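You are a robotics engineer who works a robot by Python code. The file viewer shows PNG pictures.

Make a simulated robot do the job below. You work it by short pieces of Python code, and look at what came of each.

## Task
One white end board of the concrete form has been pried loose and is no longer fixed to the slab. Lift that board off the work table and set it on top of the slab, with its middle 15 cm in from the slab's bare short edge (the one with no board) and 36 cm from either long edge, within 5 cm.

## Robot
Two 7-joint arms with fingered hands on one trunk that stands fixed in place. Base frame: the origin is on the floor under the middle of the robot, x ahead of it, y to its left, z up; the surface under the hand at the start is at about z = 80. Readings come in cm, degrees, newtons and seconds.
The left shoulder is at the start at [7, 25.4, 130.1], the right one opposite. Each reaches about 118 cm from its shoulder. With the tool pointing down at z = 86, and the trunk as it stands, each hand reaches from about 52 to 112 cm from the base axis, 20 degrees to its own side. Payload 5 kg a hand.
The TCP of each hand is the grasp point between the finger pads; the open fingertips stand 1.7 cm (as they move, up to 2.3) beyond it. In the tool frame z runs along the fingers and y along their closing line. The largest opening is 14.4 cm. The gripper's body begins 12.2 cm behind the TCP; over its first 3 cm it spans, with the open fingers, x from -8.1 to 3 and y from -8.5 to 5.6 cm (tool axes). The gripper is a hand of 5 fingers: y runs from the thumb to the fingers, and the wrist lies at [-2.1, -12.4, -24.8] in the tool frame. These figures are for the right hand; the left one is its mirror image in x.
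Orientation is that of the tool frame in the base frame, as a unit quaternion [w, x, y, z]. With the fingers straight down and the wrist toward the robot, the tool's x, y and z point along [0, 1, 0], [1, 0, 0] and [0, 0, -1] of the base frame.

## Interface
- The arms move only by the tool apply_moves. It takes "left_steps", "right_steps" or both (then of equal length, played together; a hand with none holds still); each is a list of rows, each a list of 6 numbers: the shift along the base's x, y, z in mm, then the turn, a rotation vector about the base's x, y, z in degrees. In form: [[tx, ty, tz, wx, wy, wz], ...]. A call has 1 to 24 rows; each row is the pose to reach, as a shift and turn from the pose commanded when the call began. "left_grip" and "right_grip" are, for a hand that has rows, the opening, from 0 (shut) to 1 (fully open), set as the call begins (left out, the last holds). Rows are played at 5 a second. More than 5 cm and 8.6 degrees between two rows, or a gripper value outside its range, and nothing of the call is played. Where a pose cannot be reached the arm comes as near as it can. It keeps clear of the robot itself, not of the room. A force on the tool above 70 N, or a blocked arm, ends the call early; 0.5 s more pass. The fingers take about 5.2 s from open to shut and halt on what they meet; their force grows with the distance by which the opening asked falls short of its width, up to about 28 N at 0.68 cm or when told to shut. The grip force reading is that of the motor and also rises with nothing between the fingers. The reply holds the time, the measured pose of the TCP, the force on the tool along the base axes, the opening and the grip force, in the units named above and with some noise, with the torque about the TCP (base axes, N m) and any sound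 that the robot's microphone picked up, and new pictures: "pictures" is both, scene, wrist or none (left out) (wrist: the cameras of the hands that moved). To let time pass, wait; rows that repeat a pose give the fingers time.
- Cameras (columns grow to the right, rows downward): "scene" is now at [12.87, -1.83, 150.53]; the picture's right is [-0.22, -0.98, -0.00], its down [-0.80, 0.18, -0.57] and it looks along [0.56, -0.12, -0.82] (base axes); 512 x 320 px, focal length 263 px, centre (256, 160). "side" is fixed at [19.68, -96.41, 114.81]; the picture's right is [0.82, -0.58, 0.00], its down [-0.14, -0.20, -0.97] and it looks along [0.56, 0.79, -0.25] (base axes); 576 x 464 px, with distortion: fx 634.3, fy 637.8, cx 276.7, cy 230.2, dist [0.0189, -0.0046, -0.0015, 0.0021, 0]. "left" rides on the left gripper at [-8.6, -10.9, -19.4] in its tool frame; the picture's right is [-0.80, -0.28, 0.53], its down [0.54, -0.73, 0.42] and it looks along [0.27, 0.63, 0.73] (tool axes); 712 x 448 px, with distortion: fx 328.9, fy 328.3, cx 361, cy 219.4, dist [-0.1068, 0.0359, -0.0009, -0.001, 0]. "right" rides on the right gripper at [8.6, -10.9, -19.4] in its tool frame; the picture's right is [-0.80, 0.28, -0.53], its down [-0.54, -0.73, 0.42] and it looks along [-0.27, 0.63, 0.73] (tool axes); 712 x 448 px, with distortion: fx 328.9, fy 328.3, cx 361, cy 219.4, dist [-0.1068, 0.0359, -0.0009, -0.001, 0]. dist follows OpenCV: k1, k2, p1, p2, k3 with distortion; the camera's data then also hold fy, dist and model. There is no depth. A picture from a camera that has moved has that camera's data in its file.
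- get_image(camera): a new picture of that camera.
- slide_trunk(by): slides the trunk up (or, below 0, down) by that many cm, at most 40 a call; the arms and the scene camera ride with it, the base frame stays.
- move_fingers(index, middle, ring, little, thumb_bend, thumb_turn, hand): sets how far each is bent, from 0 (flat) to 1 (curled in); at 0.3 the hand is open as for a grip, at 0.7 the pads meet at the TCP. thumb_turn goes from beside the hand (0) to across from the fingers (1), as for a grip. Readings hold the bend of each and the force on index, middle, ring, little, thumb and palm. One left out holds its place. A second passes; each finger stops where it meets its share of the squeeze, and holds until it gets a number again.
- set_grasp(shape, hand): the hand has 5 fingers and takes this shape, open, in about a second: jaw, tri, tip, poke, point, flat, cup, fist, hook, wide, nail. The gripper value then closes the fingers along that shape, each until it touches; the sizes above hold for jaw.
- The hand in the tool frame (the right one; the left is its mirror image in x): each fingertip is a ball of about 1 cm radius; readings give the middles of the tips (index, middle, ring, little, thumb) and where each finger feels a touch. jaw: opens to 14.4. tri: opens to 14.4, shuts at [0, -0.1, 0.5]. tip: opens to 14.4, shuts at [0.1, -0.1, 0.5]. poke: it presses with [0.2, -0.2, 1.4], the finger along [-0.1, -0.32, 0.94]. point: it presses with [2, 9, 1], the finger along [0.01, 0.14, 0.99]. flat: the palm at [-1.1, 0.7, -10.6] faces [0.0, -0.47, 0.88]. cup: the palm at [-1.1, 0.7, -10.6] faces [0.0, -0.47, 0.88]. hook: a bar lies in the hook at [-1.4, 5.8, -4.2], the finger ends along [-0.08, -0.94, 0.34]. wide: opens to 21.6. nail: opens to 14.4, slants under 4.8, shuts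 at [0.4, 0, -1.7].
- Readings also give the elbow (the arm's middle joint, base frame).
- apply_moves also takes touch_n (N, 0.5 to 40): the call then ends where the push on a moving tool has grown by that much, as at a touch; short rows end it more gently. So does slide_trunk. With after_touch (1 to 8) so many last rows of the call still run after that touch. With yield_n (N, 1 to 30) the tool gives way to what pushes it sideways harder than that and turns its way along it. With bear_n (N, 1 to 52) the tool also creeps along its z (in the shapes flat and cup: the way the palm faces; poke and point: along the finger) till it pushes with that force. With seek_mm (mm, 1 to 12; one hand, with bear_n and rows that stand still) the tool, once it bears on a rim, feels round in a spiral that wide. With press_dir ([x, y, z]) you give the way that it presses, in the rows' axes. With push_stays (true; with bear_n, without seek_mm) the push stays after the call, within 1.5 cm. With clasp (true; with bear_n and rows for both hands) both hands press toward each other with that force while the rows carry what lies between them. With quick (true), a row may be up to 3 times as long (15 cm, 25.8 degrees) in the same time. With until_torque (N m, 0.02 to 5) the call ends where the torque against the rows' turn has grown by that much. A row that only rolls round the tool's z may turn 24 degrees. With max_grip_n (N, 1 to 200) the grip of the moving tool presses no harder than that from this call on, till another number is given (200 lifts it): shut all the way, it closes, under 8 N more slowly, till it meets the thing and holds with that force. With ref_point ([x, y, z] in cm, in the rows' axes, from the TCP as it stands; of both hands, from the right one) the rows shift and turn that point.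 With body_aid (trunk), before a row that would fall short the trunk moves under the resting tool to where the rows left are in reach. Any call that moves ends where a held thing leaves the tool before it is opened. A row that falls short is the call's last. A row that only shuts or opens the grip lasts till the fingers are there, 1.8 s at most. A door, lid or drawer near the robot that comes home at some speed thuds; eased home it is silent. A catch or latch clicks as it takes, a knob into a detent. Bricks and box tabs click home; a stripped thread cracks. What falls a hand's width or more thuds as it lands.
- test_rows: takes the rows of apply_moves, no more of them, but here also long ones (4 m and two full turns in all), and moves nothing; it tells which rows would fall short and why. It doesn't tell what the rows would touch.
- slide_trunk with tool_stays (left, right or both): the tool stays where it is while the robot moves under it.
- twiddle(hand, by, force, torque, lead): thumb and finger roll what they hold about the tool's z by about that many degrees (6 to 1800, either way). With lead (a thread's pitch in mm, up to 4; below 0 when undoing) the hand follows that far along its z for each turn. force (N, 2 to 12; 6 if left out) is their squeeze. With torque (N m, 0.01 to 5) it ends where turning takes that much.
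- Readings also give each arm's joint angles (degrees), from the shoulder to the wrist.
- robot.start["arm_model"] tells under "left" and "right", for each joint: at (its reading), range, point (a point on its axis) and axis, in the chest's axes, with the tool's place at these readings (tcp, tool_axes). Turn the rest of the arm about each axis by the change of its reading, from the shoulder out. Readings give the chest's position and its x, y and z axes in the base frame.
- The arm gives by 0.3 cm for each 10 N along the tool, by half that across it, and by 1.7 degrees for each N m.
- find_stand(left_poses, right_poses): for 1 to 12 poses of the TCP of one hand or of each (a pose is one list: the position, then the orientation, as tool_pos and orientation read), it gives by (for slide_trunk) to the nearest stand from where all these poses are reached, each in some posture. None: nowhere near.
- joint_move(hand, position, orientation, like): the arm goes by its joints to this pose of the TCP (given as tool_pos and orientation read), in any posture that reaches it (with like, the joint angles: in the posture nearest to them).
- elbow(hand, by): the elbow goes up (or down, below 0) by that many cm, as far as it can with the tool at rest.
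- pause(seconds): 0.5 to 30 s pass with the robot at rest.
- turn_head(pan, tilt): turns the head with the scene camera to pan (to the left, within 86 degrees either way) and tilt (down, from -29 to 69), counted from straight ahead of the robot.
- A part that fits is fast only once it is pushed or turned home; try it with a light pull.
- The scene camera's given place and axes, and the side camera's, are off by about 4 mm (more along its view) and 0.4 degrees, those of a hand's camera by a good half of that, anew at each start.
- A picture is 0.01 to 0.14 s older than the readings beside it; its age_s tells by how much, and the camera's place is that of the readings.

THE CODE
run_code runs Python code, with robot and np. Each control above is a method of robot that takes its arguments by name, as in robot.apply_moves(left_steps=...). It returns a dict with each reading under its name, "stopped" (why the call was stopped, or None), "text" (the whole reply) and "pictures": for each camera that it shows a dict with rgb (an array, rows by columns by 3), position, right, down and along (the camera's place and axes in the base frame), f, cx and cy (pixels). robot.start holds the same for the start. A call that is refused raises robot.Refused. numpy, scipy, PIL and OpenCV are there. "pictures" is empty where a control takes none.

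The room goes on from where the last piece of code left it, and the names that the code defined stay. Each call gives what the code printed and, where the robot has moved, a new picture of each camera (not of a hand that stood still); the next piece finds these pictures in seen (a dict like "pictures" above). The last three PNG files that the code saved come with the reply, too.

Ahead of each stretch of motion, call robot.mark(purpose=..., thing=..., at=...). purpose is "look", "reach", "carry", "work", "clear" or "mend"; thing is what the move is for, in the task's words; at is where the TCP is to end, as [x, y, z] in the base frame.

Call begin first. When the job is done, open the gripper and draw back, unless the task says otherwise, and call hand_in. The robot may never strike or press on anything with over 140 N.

Request:
begin()

```text
The code runs in /workdir/runs/start0.
time: 0.0
left_tool_pos: [67.36, 10.41, 103.52]
left_orientation: [-0.002, 0.707, 0.708, 0.0]
left_wrist_force: [0.2, 0.7, 0.4]
left_wrist_torque: [0.0, -0.02, -0.01]
left_width: 14.37
left_grasp_force: 0.1
left_shape: jaw
left_bend: [0.3, 0.3, 0.3, 0.3, 0.3, 0.97]
left_finger forces: [0.0, 0.1, 0.0, 0.0, 0.1, 0.0]
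left_fingertips: [[-0.94, 8.04, 0.51], [1.66, 8.18, 0.57], [4.0, 8.3, -0.03], [6.13, 8.0, -2.55], [0.02, -8.29, 0.35]]
left_joint angles: [74.9, 41.6, -74.7, 123.3, 46.8, -92.1, 75.5]
left_elbow: [43.47, 54.21, 121.49]
right_tool_pos: [68.07, -51.12, 105.7]
right_orientation: [-0.001, 0.707, 0.707, 0.0]
right_wrist_force: [-0.5, -0.7, -0.2]
right_wrist_torque: [-0.01, -0.01, 0.01]
right_width: 14.37
right_grasp_force: 0.2
right_shape: jaw
right_bend: [0.3, 0.3, 0.3, 0.3, 0.3, 0.97]
right_finger forces: [0.0, 0.1, 0.0, 0.0, 0.0, 0.0]
right_fingertips: [[0.92, 8.06, 0.51], [-1.65, 8.21, 0.6], [-3.9, 8.27, -0.06], [-6.13, 7.94, -2.58], [-0.03, -8.26, 0.26]]
right_joint angles: [31.2, 75.0, -21.4, 113.3, 64.2, -72.0, 29.6]
right_elbow: [16.65, -70.15, 120.46]
trunk travel left (down, up): [-39.9, 54.1]
chest position: [0.57, -0.17, 130.14]
chest axes: [[1.0, -0.0004, -0.005], [0.0004, 1.0, 0.0015], [0.005, -0.0015, 1.0]]
head pan, tilt: [-12.6, 54.8]
at 0 s; pictures: scene, right, left, side
```

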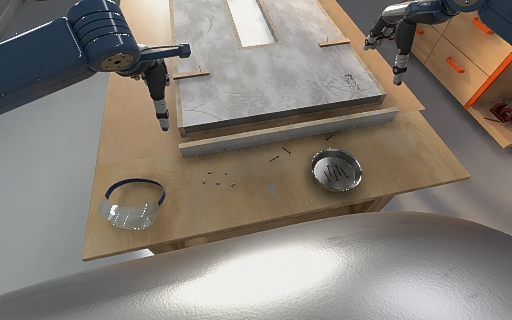

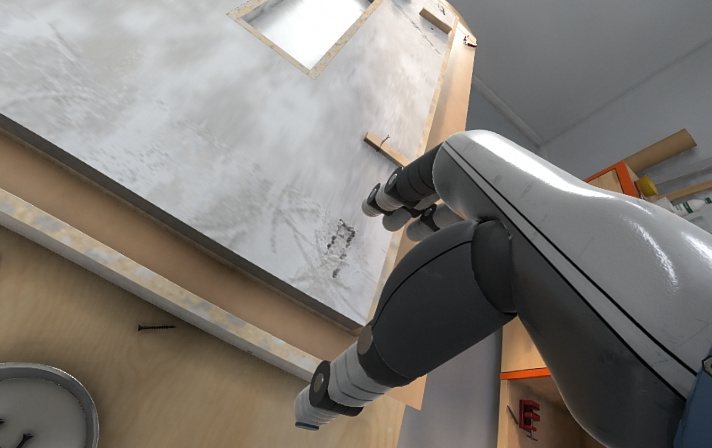

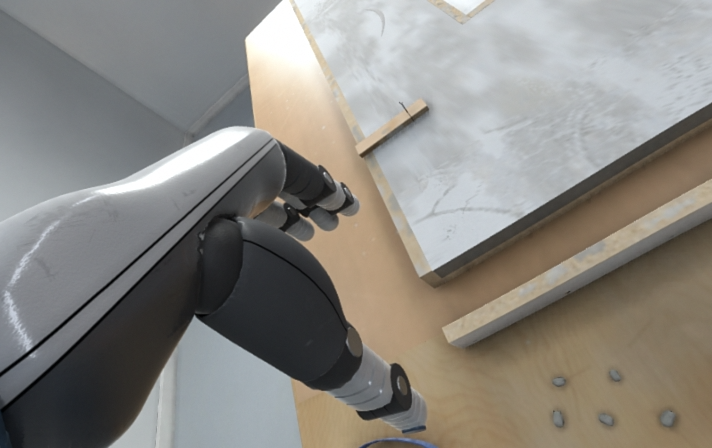

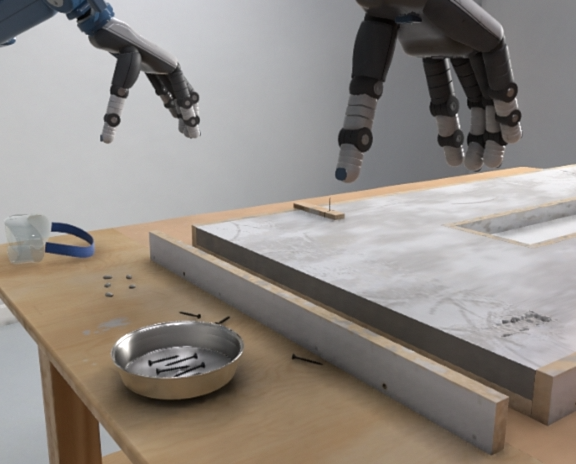

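```python
from PIL import Image
import cv2
S=robot.start
print(S.keys())
for k,p in S['pictures'].items():
    print(k,{a:(b if a!='rgb' else b.shape) for a,b in p.items()})
    Image.fromarray(p['rgb']).save(f'/workdir/runs/start0/s_{k}.png')
def crop(p,box,sc,name):
    im=Image.fromarray(p['rgb']).crop(box); im=im.resize((im.width*sc,im.height*sc),Image.BICUBIC); im.save(name)
crop(S['pictures']['scene'],(150,0,450,200),5,'c_scene.png')
crop(S['pictures']['side'],(126,164,576,464),3,'c_side.png')
print(S['arm_model'])
```

```text
dict_keys(['stopped', 'text', 'time', 'left_tool_pos', 'left_orientation', 'left_wrist_force', 'left_wrist_torque', 'left_width', 'left_grasp_force', 'left_shape', 'left_bend', 'left_finger forces', 'left_fingertips', 'left_joint angles', 'left_elbow', 'right_tool_pos', 'right_orientation', 'right_wrist_force', 'right_wrist_torque', 'right_width', 'right_grasp_force', 'right_shape', 'right_bend', 'right_finger forces', 'right_fingertips', 'right_joint angles', 'right_elbow', 'trunk travel left (down, up)', 'chest position', 'chest axes', 'head pan, tilt', 'pictures', 'arm_model'])
scene {'position': array([ 12.87,  -1.83, 150.53]), 'right': array([-2.193e-01, -9.757e-01, -4.000e-04]), 'down': array([-0.8005,  0.1801, -0.5716]), 'along': array([ 0.5578, -0.125 , -0.8205]), 'f': 262.8, 'cx': 256.0, 'cy': 160.0, 'age_s': 0.041, 'rgb': (320, 512, 3)}
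right {'position': array([ 57.13, -42.32, 125.07]), 'right': array([ 0.2842, -0.7963,  0.5339]), 'down': array([-0.7259, -0.5426, -0.4227]), 'along': array([ 0.6263, -0.2674, -0.7323]), 'f': 328.9, 'cx': 361.0, 'cy': 219.4, 'fy': 328.3, 'dist': array([-0.1068,  0.0359, -0.0009, -0.001 ,  0.    ]), 'model': 'radial', 'age_s': 0.043, 'rgb': (448, 712, 3)}
left {'position': array([ 56.5 ,   1.65, 123.01]), 'right': array([-0.2858, -0.7963, -0.5331]), 'down': array([-0.7251,  0.5434, -0.423 ]), 'along': array([ 0.6266,  0.2656, -0.7327]), 'f': 328.9, 'cx': 361.0, 'cy': 219.4, 'fy': 328.3, 'dist': array([-0.1068,  0.0359, -0.0009, -0.001 ,  0.    ]), 'model': 'radial', 'age_s': 0.022, 'rgb': (448, 712, 3)}
side {'position': array([ 19.68, -96.41, 114.81]), 'right': array([ 0.8154, -0.5789,  0.    ]), 'down': array([-0.1444, -0.2034, -0.9684]), 'along': array([ 0.5606,  0.7896, -0.2495]), 'f': 634.3, 'cx': 276.7, 'cy': 230.2, 'fy': 637.8, 'dist': array([ 0.0189, -0.0046, -0.0015,  0.0021,  0.    ]), 'model': 'radial', 'age_s': 0.034, 'rgb': (464, 576, 3)}
{'left': {'at': [74.93, 41.58, -74.75, 123.29, 46.8, -92.06, 75.55], 'range': [[-66.0, 170.0], [-23.0, 147.0], [-147.0, 147.0], [2.0, 144.0], [-164.0, 164.0], [-115.0, 115.0], [-172.0, 172.0]], 'point': [[6.35, 17.37, 0.05], [6.35, 25.57, 0.04], [16.51, 34.88, -2.66], [42.61, 54.08, -8.62], [48.51, 41.27, -6.48], [53.69, 12.85, -1.13], [57.04, 12.84, -5.49]], 'axis': [[0.0, -1.0, 0.0015], [0.2551, 0.0015, 0.9669], [-0.7233, -0.6634, 0.1919], [-0.0773, -0.1983, -0.9771], [-0.1766, 0.9672, -0.1823], [-0.7682, -0.2513, -0.5888], [-0.6086, 0.0013, 0.7935]], 'slides': [False, False, False, False, False, False, False], 'tcp': [66.34, 10.68, -25.84], 'tool_axes': [[-0.0006, 1.0, -0.0021], [1.0, 0.0006, 0.0085], [0.0085, -0.0021, -1.0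]]}, 'right': {'at': [31.21, 75.0, -21.44, 113.32, 64.17, -71.97, 29.56], 'range': [[-66.0, 170.0], [-23.0, 147.0], [-147.0, 147.0], [2.0, 144.0], [-164.0, 164.0], [-115.0, 115.0], [-172.0, 172.0]], 'point': [[6.35, -16.97, 0.1], [6.35, -25.17, 0.11], [8.25, -38.74, -2.96], [16.12, -70.06, -9.49], [29.59, -66.56, -6.4], [54.41, -52.76, 1.15], [57.76, -52.77, -3.22]], 'axis': [[0.0, -1.0, 0.0015], [-0.8527, -0.0008, -0.5224], [0.1352, -0.9663, -0.2192], [-0.1581, -0.2395, 0.9579], [0.8447, 0.4696, 0.2568], [0.3914, -0.8692, 0.3021], [0.6086, -0.0018, -0.7935]], 'slides': [False, False, False, False, False, False, False], 'tcp': [67.05, -50.69, -23.57], 'tool_axes': [[0.0001, 1.0, -0.0022], [1.0, -0.0001, 0.0086], [0.0086, -0.0022, -1.0]]}}
at 0 s; pictures: s_side.png, c_scene.png, c_side.png
```

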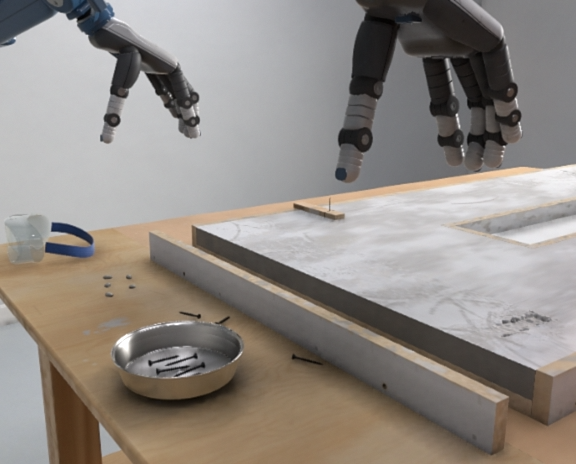

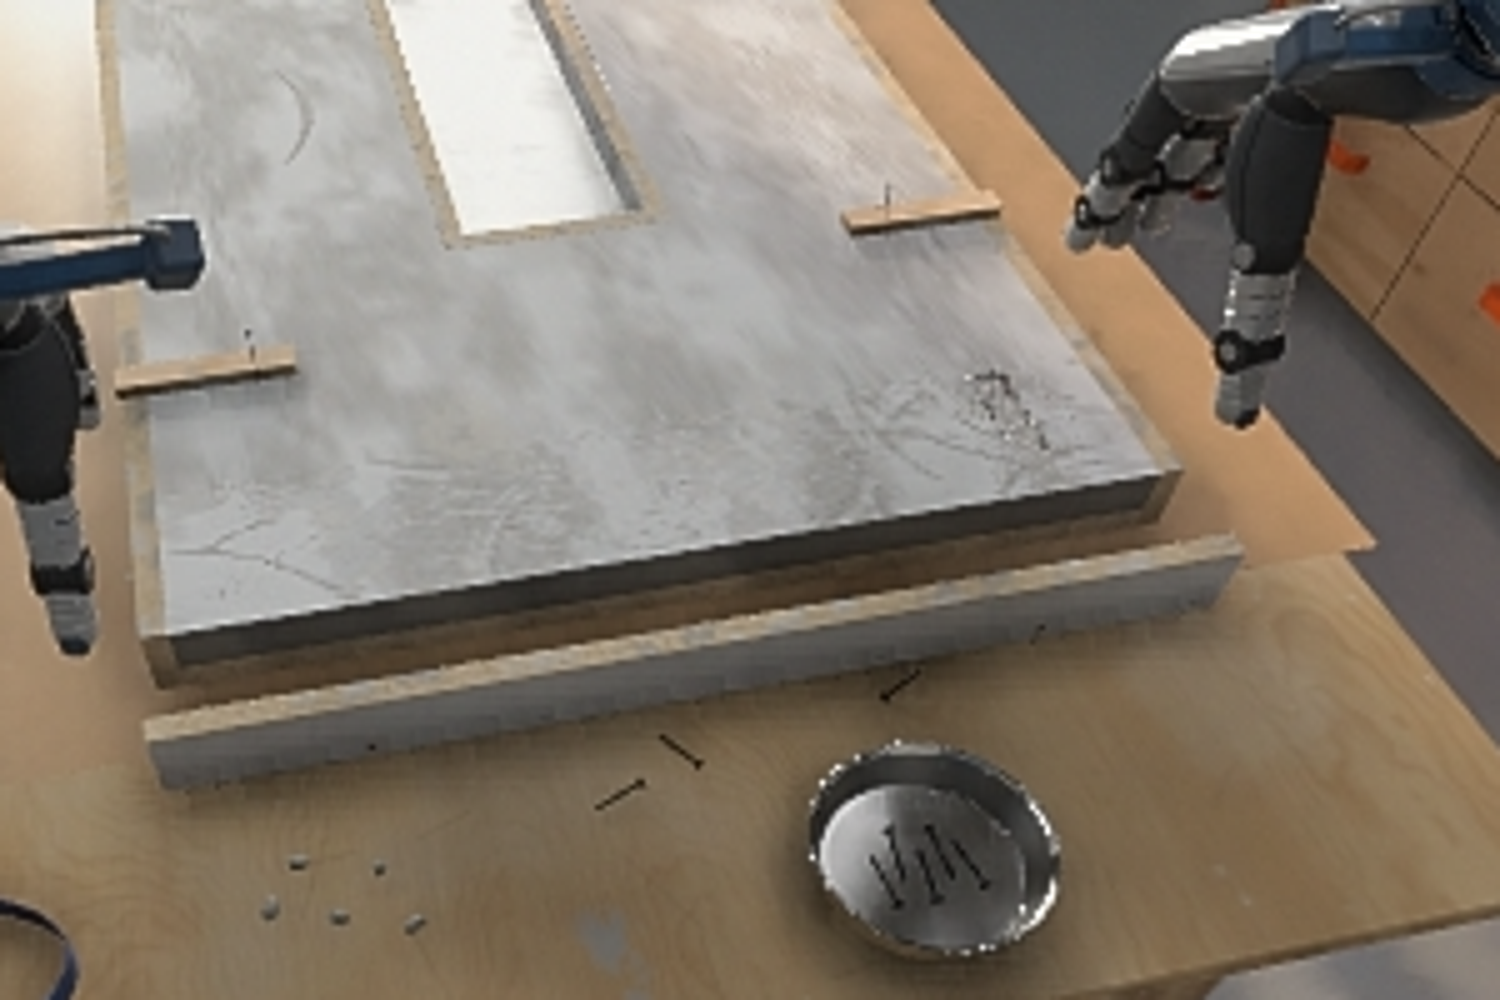

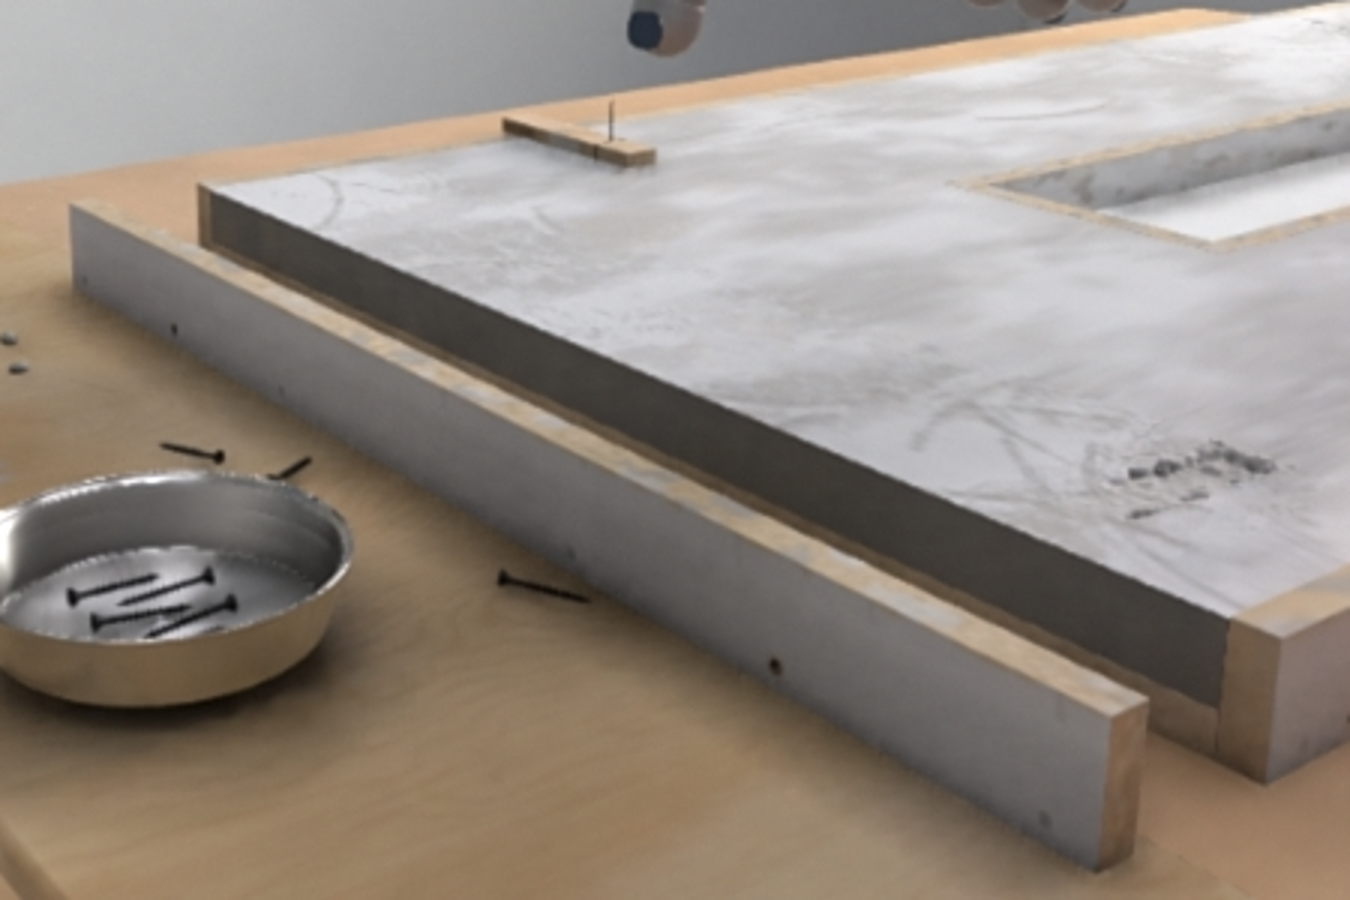

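```python
P=S['pictures']
crop(P['left'],(330,60,712,380),4,'c_left.png')
crop(P['right'],(200,100,460,440),4,'c_right.png')
def ray(p,u,v):
    K=np.array([[p['f'],0,p['cx']],[0,p.get('fy',p['f']),p['cy']],[0,0,1]])
    d=p.get('dist',np.zeros(5))
    x,y=cv2.undistortPoints(np.array([[[u,v]]],float),K,np.array(d,float))[0,0]
    r=x*p['right']+y*p['down']+p['along']
    return np.array(p['position']),r/np.linalg.norm(r)
def proj(p,X):
    X=np.atleast_2d(np.array(X,float))-p['position']
    c=np.stack([X@p['right'],X@p['down'],X@p['along']],1)
    K=np.array([[p['f'],0,p['cx']],[0,p.get('fy',p['f']),p['cy']],[0,0,1]])
    return cv2.projectPoints(c,np.zeros(3),np.zeros(3),K,np.array(p.get('dist',np.zeros(5)),float))[0][:,0]
def tri(obs):
    A=np.zeros((3,3));b=np.zeros(3)
    for p,u,v in obs:
        o,r=ray(p,u,v);M=np.eye(3)-np.outer(r,r);A+=M;b+=M@o
    X=np.linalg.solve(A,b)
    return X.round(2),[round(float(np.linalg.norm(np.cross(X-ray(p,u,v)[0],ray(p,u,v)[1]))),2) for p,u,v in obs]
def onz(p,u,v,z):
    o,r=ray(p,u,v);return (o+r*(z-o[2])/r[2]).round(2)
sc=lambda u,v:(P['scene'],150+u/5-.5,v/5-.5)
sd=lambda u,v:(P['side'],126+u/3-.5,164+v/3-.5)
for n,o in dict(b_left_near_top=[sc(146,742),sd(70,205)],b_left_near_bot=[sc(165,791),sd(73,290)],b_right_near_top=[sc(1243,551),sd(1112,717)],b_right_far_top=[sc(1233,533),sd(1147,699)],b_right_near_bot=[sc(1212,607),sd(1096,872)],
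  slab_l=[sc(163,634),sd(213,189)],slab_r=[sc(1163,472),sd(1229,617)],side_r_out=[sc(1183,469),sd(1281,638)],side_r_bot=[sc(1157,520),sd(1265,783)],hole_l=[sc(448,249),sd(948,184)],hole_r=[sc(665,219),sd(1218,251)],
  stick_l=[sc(296,362),sd(627,155)],nail_l=[sc(248,330),sd(611,101)]).items():
    print(n,tri(o))
```

```text
b_left_near_top (array([66.79, 10.84, 85.13]), [0.29, 0.29])
b_left_near_bot (array([66.8 , 10.9 , 79.67]), [0.39, 0.39])
b_right_near_top (array([ 67.14, -64.91,  84.94]), [0.28, 0.28])
b_right_far_top (array([ 68.78, -64.99,  85.09]), [0.3, 0.3])
b_right_near_bot (array([ 66.95, -64.94,  79.59]), [0.22, 0.22])
slab_l (array([75.87,  9.25, 85.09]), [0.18, 0.18])
slab_r (array([ 75.71, -63.26,  85.13]), [0.26, 0.26])
side_r_out (array([ 75.88, -65.03,  85.  ]), [0.21, 0.21])
side_r_bot (array([ 75.87, -65.14,  79.78]), [0.34, 0.34])
hole_l (array([115.12, -17.33,  85.15]), [0.16, 0.16])
hole_r (array([115.25, -36.66,  85.19]), [0.2, 0.2])
stick_l (array([100.56,  -2.74,  86.42]), [0.34, 0.34])
nail_l (array([101.54,   0.35,  89.29]), [0.17, 0.17])
at 0 s; pictures: c_left.png, c_right.png
```

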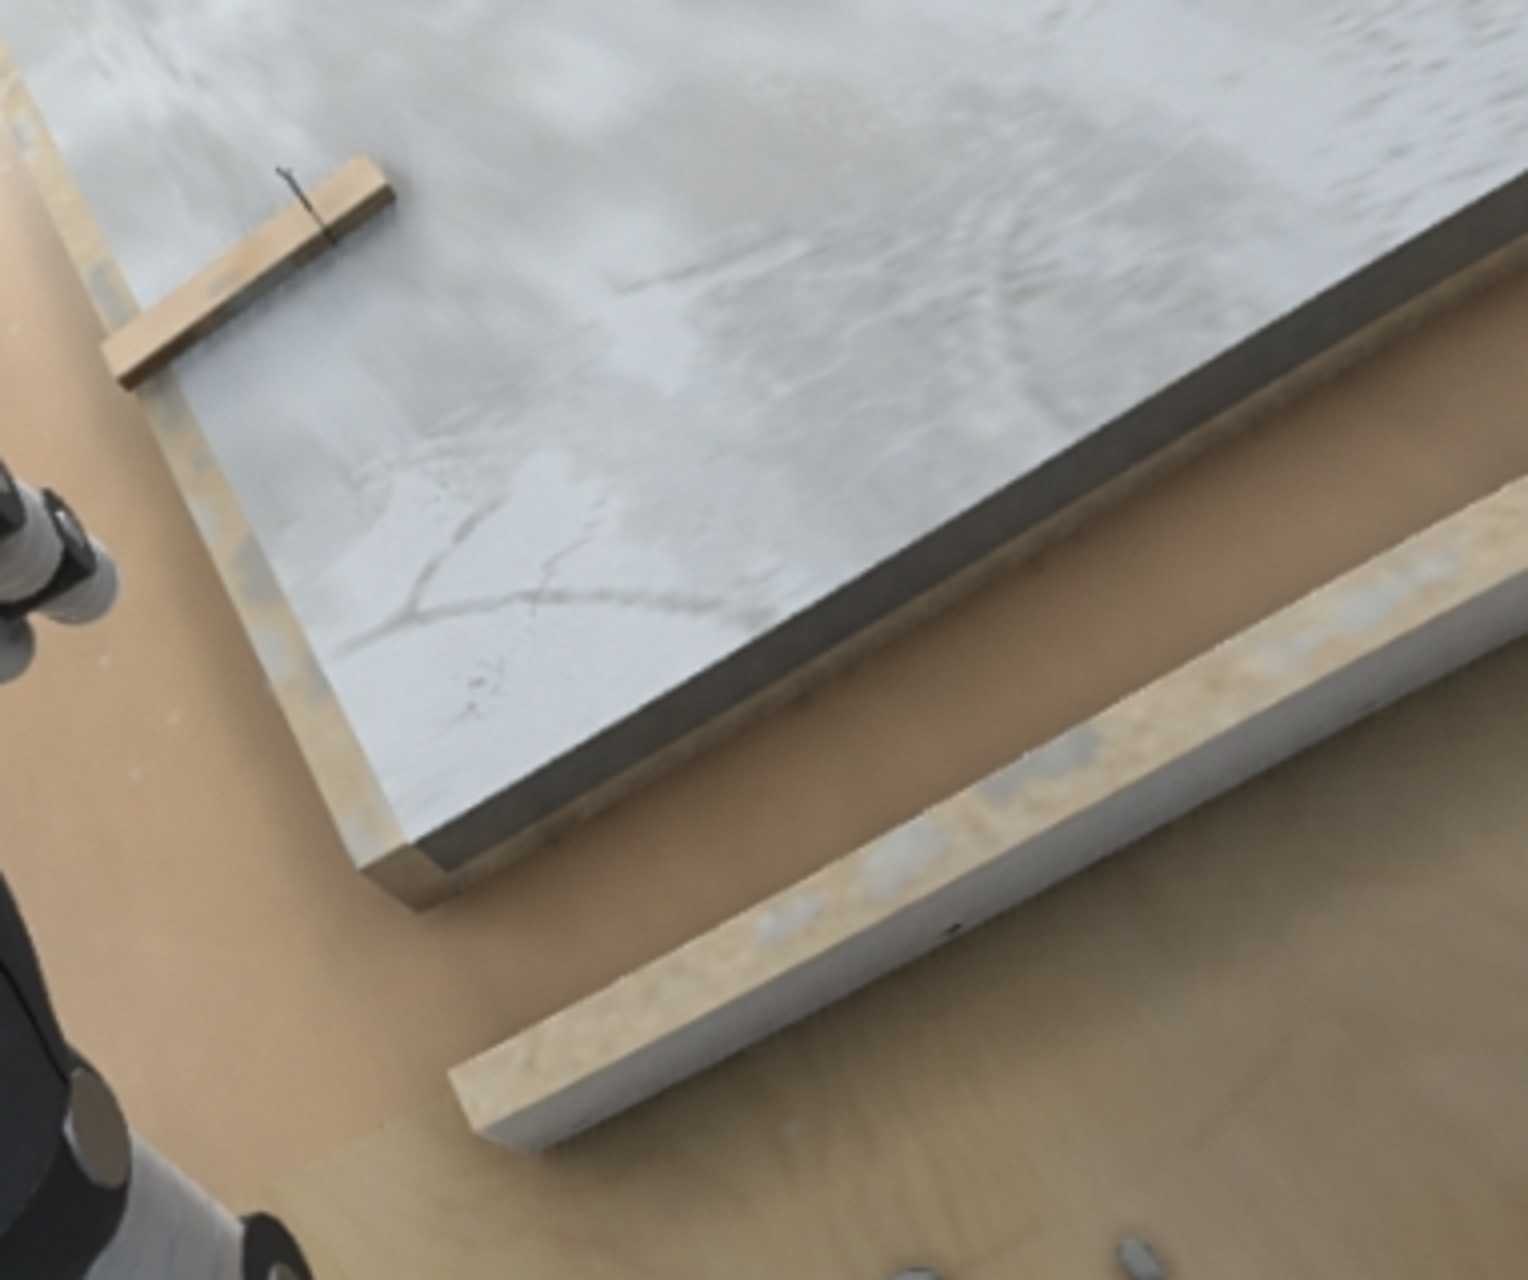

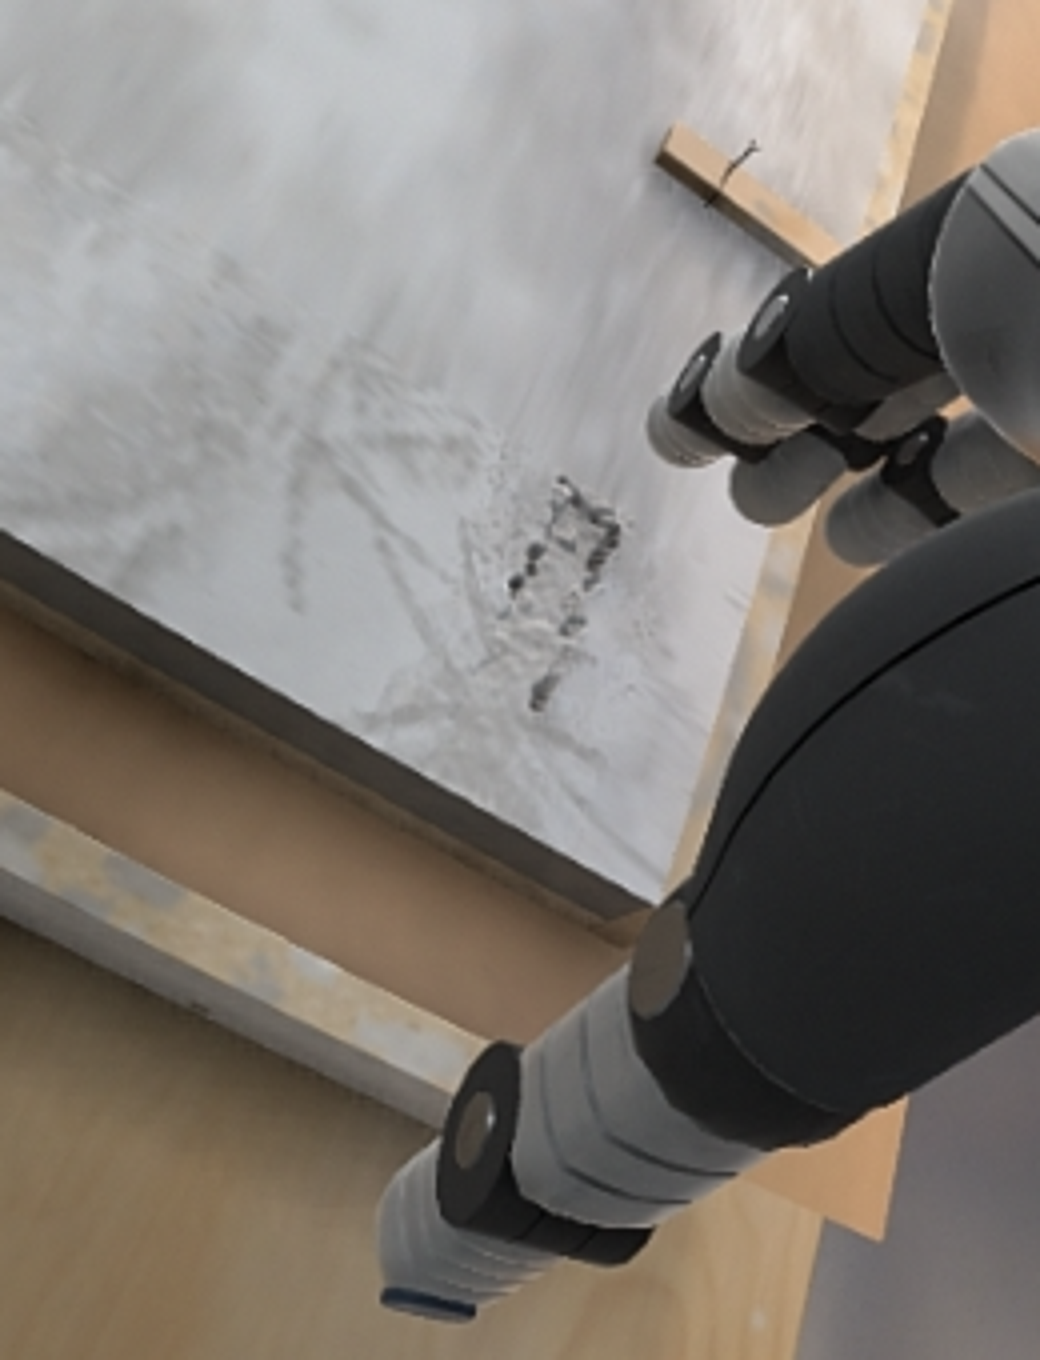

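```python
lf=lambda u,v:(P['left'],330+u/4-.5,60+v/4-.5)
rt=lambda u,v:(P['right'],200+u/4-.5,100+v/4-.5)
print(tri([sc(146,742),sd(70,205),lf(476,1131)]))
print(tri([sc(165,791),sd(73,290),lf(536,1153)]))
print(tri([sc(163,634),sd(213,189),lf(412,842)]))
print(tri([sc(1163,472),sd(1229,617),rt(657,906)]))
for z in (85,85.4):
    print(z,'left',[onz(*lf(*q),z) for q in [(447,1072),(476,1131),(1527,476),(1527,570),(412,842),(1527,170)]])
    print(z,'right',[onz(*rt(*q),z) for q in [(0,790),(490,1040),(0,868),(440,1092),(0,530),(657,906)]])
print('screws',[onz(*sc(*q),80) for q in [(660,735),(702,766),(597,808),(645,783),(882,698),(921,668)]])
print('bowl',[onz(*sc(*q),83) for q in [(900,742),(810,850),(1060,860),(950,955)]])
print('sticks',[onz(*sc(*q),86) for q in [(843,222),(1000,205)]])
```

```text
(array([66.61, 10.87, 85.18]), [0.41, 0.22, 0.28])
(array([66.58, 10.84, 79.75]), [0.51, 0.3, 0.27])
(array([75.53,  9.03, 85.17]), [0.4, 0.13, 0.35])
(array([ 75.43, -63.25,  85.16]), [0.43, 0.16, 0.3])
85 left [array([68.28, 11.08, 85.  ]), array([66.4 , 11.04, 85.  ]), array([ 68.02, -19.82,  85.  ]), array([ 66.12, -18.08,  85.  ]), array([75.24,  8.94, 85.  ]), array([ 74.94, -26.17,  85.  ])]
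85 right [array([ 68.21, -42.21,  85.  ]), array([ 68.38, -58.97,  85.  ]), array([ 66.33, -43.37,  85.  ]), array([ 66.29, -58.01,  85.  ]), array([ 75.04, -37.93,  85.  ]), array([ 75.17, -63.24,  85.  ])]
85.4 left [array([68.15, 10.98, 85.4 ]), array([66.29, 10.94, 85.4 ]), array([ 67.9, -19.6,  85.4]), array([ 66.02, -17.87,  85.4 ]), array([75.04,  8.86, 85.4 ]), array([ 74.75, -25.88,  85.4 ])]
85.4 right [array([ 68.1 , -42.21,  85.4 ]), array([ 68.27, -58.8 ,  85.4 ]), array([ 66.24, -43.36,  85.4 ]), array([ 66.2 , -57.85,  85.4 ]), array([ 74.86, -37.97,  85.4 ]), array([ 74.99, -63.04,  85.4 ])]
screws [array([ 64.36, -22.24,  80.  ]), array([ 61.23, -24.26,  80.  ]), array([ 59.47, -16.58,  80.  ]), array([ 60.72, -20.17,  80.  ]), array([ 64.11, -38.12,  80.  ]), array([ 66.07, -41.8 ,  80.  ])]
bowl [array([ 58.21, -36.36,  83.  ]), array([ 51.61, -27.88,  83.  ]), array([ 47.58, -42.46,  83.  ]), array([ 42.96, -33.36,  83.  ])]
sticks [array([110.52, -51.26,  86.  ]), array([109.97, -65.59,  86.  ])]
at 0 s; pictures: none, as the robot has not moved
```

```python
L0=np.array(S['left_tool_pos']);R0=np.array(S['right_tool_pos'])
wpL=[[67.3,-3,91],[67.3,-3,83.2],[67.3,-3,93],[90.2,-3,93],[90.2,-3,88.4],[88,-3,103]]
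wpR=[[67.4,-51,91],[67.4,-51,83.2],[67.4,-51,93],[90.3,-51,93],[90.3,-51,88.4],[88,-51,103]]
r=robot.test_rows(left_steps=[list((np.array(w)-L0)*10)+[0,0,0] for w in wpL],right_steps=[list((np.array(w)-R0)*10)+[0,0,0] for w in wpR])
print(r['text'])
```

```text
every row is in reach
left fingertips at the last pose, as now bent (base frame): [[96.0, -3.8, 102.7], [96.1, -1.3, 102.6], [96.2, 1.0, 103.2], [95.9, 3.2, 105.8], [79.6, -2.9, 102.9]]
right fingertips at the last pose, as now bent (base frame): [[96.0, -49.9, 102.6], [96.1, -52.4, 102.5], [96.2, -54.7, 103.1], [95.9, -56.9, 105.7], [79.6, -50.8, 102.8]]
at 0 s; pictures: scene, side
```

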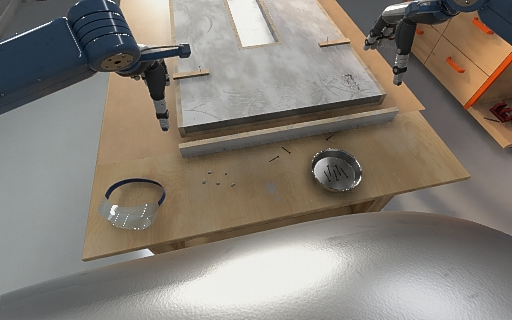

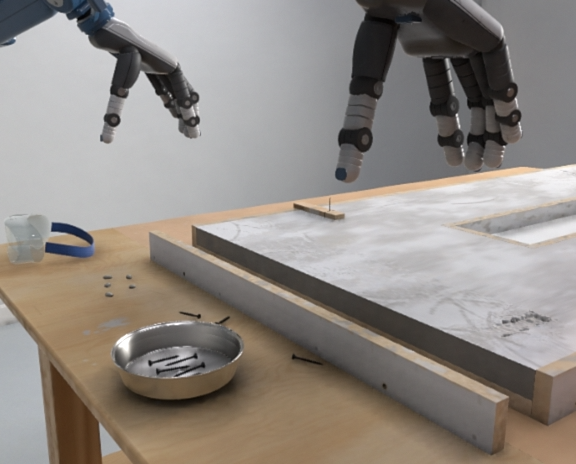

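```python
def ease(n): 
    t=np.arange(1,n+1)/n; return 3*t**2-2*t**3
def rows(pts): return [[float(v) for v in p*10]+[0,0,0] for p in pts]
L1=np.array([67.3,-3,90.0]);R1=np.array([67.4,-51,90.0])
n=13;s=ease(n)
sxy=np.concatenate([ease(11),[1,1]])
def path(d): return np.stack([d[0]*sxy,d[1]*sxy,d[2]*s],1)
robot.mark(purpose='reach',thing='loose white end board',at=[67.4,-51,83.0])
r=robot.apply_moves(left_steps=rows(path(L1-L0)),right_steps=rows(path(R1-R0)),left_grip=0.4,right_grip=0.4)
print(r['text'])
```

```text
time: 3.9
left_tool_pos: [67.05, -3.0, 90.18]
left_orientation: [-0.002, 0.707, 0.708, 0.0]
left_wrist_force: [0.2, 0.3, -0.4]
left_wrist_torque: [-0.05, -0.02, -0.02]
left_width: 5.79
left_grasp_force: 0.0
left_shape: jaw
left_bend: [0.54, 0.54, 0.54, 0.54, 0.54, 1.0]
left_finger forces: [0.0, 0.0, 0.0, 0.0, 0.0, 0.1]
left_fingertips: [[-0.83, 3.91, 0.49], [1.45, 3.84, 0.48], [3.87, 4.07, -0.03], [6.18, 4.28, -1.73], [0.08, -4.04, 0.4]]
left_joint angles: [67.0, 25.3, -83.9, 112.7, 32.3, -90.6, 83.9]
left_elbow: [47.65, 42.42, 113.48]
right_tool_pos: [67.41, -50.85, 90.25]
right_orientation: [-0.002, 0.707, 0.707, 0.0]
right_wrist_force: [-1.3, -0.4, 0.0]
right_wrist_torque: [0.04, -0.01, 0.0]
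right_width: 5.7
right_grasp_force: 0.0
right_shape: jaw
right_bend: [0.54, 0.54, 0.54, 0.54, 0.54, 1.0]
right_finger forces: [0.0, 0.0, 0.0, 0.1, 0.1, 0.1]
right_fingertips: [[0.78, 3.95, 0.48], [-1.62, 3.9, 0.6], [-3.87, 3.92, -0.05], [-6.09, 4.32, -1.7], [0.01, -4.07, 0.36]]
right_joint angles: [17.6, 73.2, -25.3, 111.3, 53.1, -57.3, 33.4]
right_elbow: [14.37, -69.79, 116.77]
left joints allow a turn about the tool's z of: [240.0, -90.0]
right joints allow a turn about the tool's z of: [140.0, -190.0]
trunk travel left (down, up): [-39.9, 54.1]
chest position: [0.63, -0.25, 130.12]
chest axes: [[1.0, 0.0, -0.0049], [0.0, 1.0, 0.0022], [0.0049, -0.0022, 1.0]]
head pan, tilt: [-12.6, 54.8]
at 4 s; pictures: scene, right, left, side
```

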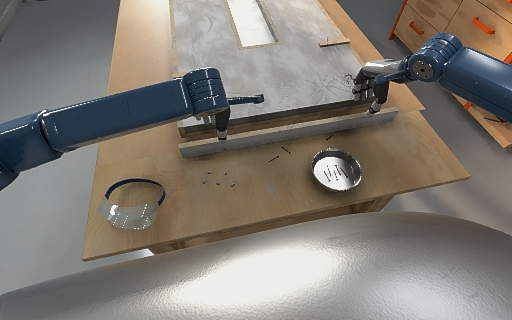

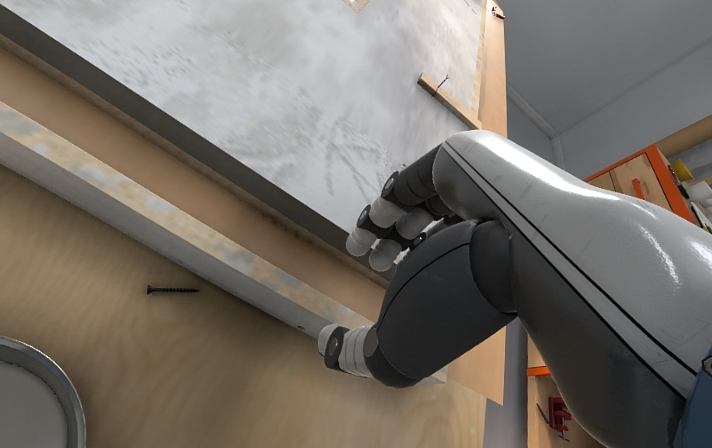

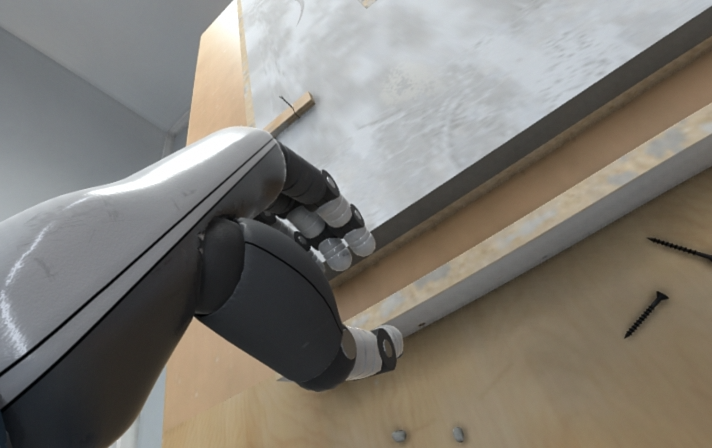

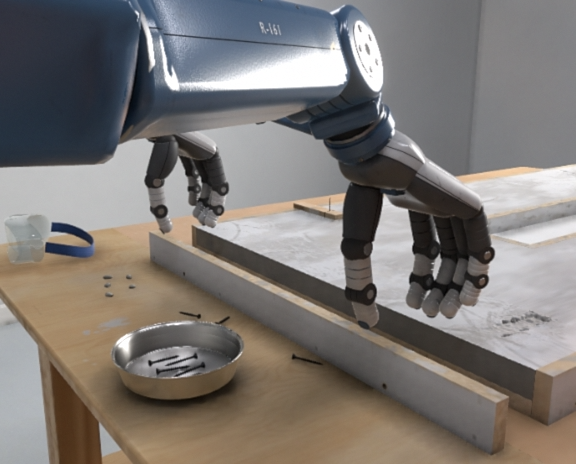

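```python
from PIL import ImageDraw
def overlay(p,segs,name,sc_=2):
    im=Image.fromarray(p['rgb']);im=im.resize((im.width*sc_,im.height*sc_),Image.BICUBIC);d=ImageDraw.Draw(im)
    for a,b,c in segs:
        X=np.linspace(a,b,60);ok=((X-p['position'])@p['along'])/np.linalg.norm(X-p['position'],axis=1)>0.58
        if ok.sum()==0: continue
        for u,v in (proj(p,X[ok])+.5)*sc_: d.ellipse([u-1.5,v-1.5,u+1.5,v+1.5],fill=c)
    im.save(name)
segs=[([66.4,11,85.3],[66.4,-65,85.3],'red'),([68.25,11,85.3],[68.25,-65,85.3],'red'),([66.4,11,79.9],[66.4,-65,79.9],'lime'),([75.2,9,85.3],[75.2,-63,85.3],'blue')]
overlay(seen['left'],segs,'o_l.png');overlay(seen['right'],segs,'o_r.png')
```

```text
at 4 s; pictures: o_l.png, o_r.png
```

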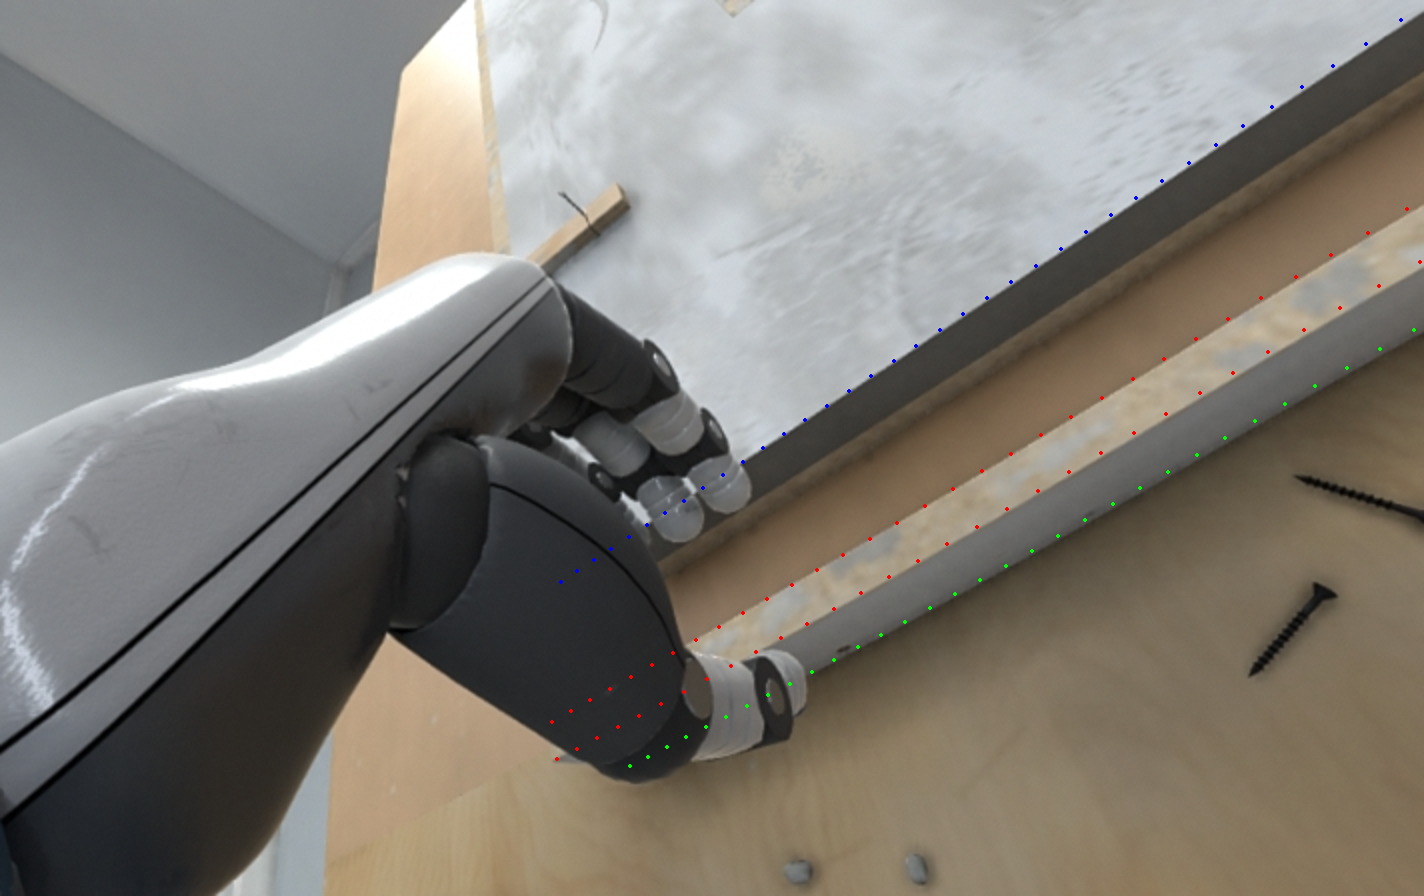

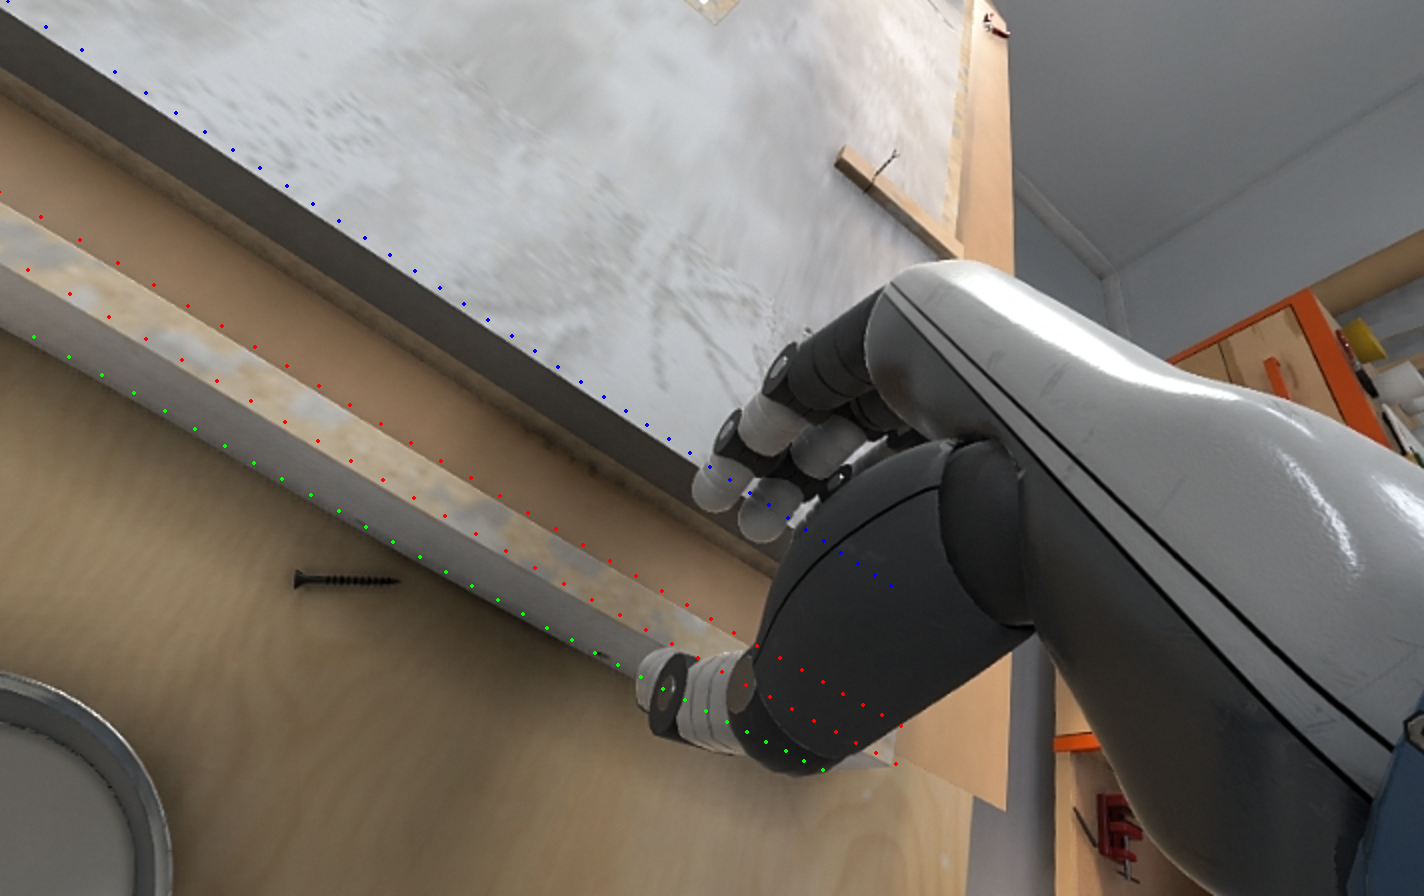

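```python
def brief(r):
    for k in r:
        if k in('stopped','time') or any(k.endswith(e) for e in('tool_pos','orientation','wrist_force','wrist_torque','width','grasp_force','finger forces','fingertips')) or 'sound' in k or 'touch' in k: print(k,r[k])
s=ease(6)[:,None]
r=robot.apply_moves(left_steps=rows(s*np.array([0.15,0,-7.4])),right_steps=rows(s*np.array([-0.15,0,-7.4])),left_grip=0.3,right_grip=0.3)
brief(r)
if r['stopped'] is None and max(r['left_finger forces']+r['right_finger forces'])<1:
    r=robot.apply_moves(left_steps=[[0]*6],right_steps=[[0]*6],left_grip=0,right_grip=0,max_grip_n=20)
    print(r['text'])
```

```text
stopped None
time 5.5
left_tool_pos [67.22, -2.97, 82.51]
left_orientation [-0.003, 0.707, 0.708, 0.0]
left_wrist_force [0.7, -0.5, 0.1]
left_wrist_torque [0.02, -0.02, 0.03]
left_width 4.11
left_grasp_force 0.1
left_finger forces [0.1, 0.0, 0.0, 0.1, 0.1, 0.0]
left_fingertips [[-0.92, 3.05, 0.59], [1.62, 3.0, 0.46], [3.97, 3.33, -0.03], [6.05, 3.46, -1.7], [-0.02, -3.18, 0.48]]
right_tool_pos [67.12, -50.87, 82.72]
right_orientation [-0.002, 0.707, 0.707, 0.0]
right_wrist_force [0.4, -0.5, 1.0]
right_wrist_torque [0.04, 0.01, 0.02]
right_width 4.39
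right_grasp_force 0.0
right_finger forces [0.0, 0.0, 0.0, 0.0, 0.1, 0.1]
right_fingertips [[0.77, 3.2, 0.49], [-1.64, 3.11, 0.59], [-3.94, 3.21, 0.0], [-6.06, 3.52, -1.76], [0.01, -3.32, 0.39]]
time: 7.8
left_tool_pos: [67.21, -3.0, 82.52]
left_orientation: [-0.003, 0.71, 0.705, -0.001]
left_wrist_force: [-0.4, 0.7, -0.8]
left_mean force: [-0.33, -0.1, 0.19]
left_wrist_torque: [-0.04, 0.07, -0.2]
left_width: 1.46
left_grasp_force: 19.7
left_shape: jaw
left_bend: [0.69, 0.68, 0.68, 0.7, 0.64, 1.0]
left_finger forces: [7.8, 4.0, 3.5, 1.6, 18.0, 0.1]
left_fingertips: [[-0.84, 1.26, 0.55], [1.49, 1.42, 0.58], [3.87, 1.26, 0.1], [6.09, 1.32, -1.73], [-0.04, -2.16, 0.31]]
left_touch: [[-0.74, 0.62, 0.49], [1.49, 0.63, 0.5], [3.89, 0.55, 0.07], [6.06, 0.52, -1.71], [0.02, -1.31, 0.45]]
left_joint angles: [62.4, 25.0, -87.2, 108.4, 26.7, -84.9, 84.5]
left_elbow: [46.18, 41.85, 109.55]
right_tool_pos: [67.09, -50.91, 82.72]
right_orientation: [-0.002, 0.705, 0.709, 0.0]
right_wrist_force: [-1.6, -0.5, -0.5]
right_mean force: [0.04, 0.27, 0.23]
right_wrist_torque: [0.04, 0.04, 0.11]
right_width: 1.38
right_grasp_force: 20.3
right_shape: jaw
right_bend: [0.68, 0.67, 0.68, 0.7, 0.65, 1.0]
right_finger forces: [10.0, 4.7, 1.5, 1.8, 19.0, 0.1]
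right_fingertips: [[0.83, 1.47, 0.45], [-1.49, 1.52, 0.55], [-3.93, 1.53, -0.01], [-6.05, 1.35, -1.86], [-0.03, -2.03, 0.46]]
right_touch: [[0.78, 0.76, 0.6], [-1.47, 0.75, 0.51], [-3.89, 0.76, -0.01], [-6.13, 0.7, -1.67], [-0.01, -1.11, 0.38]]
right_joint angles: [13.8, 69.6, -27.4, 107.5, 47.7, -51.8, 33.3]
right_elbow: [14.38, -68.68, 113.5]
left joints allow a turn about the tool's z of: [240.0, -100.0]
right joints allow a turn about the tool's z of: [140.0, -190.0]
trunk travel left (down, up): [-39.9, 54.1]
chest position: [0.62, -0.22, 129.95]
chest axes: [[1.0, -0.0001, -0.0048], [0.0001, 1.0, 0.0022], [0.0048, -0.0022, 1.0]]
head pan, tilt: [-12.6, 54.8]
at 8 s; pictures: scene, right, left, side
```

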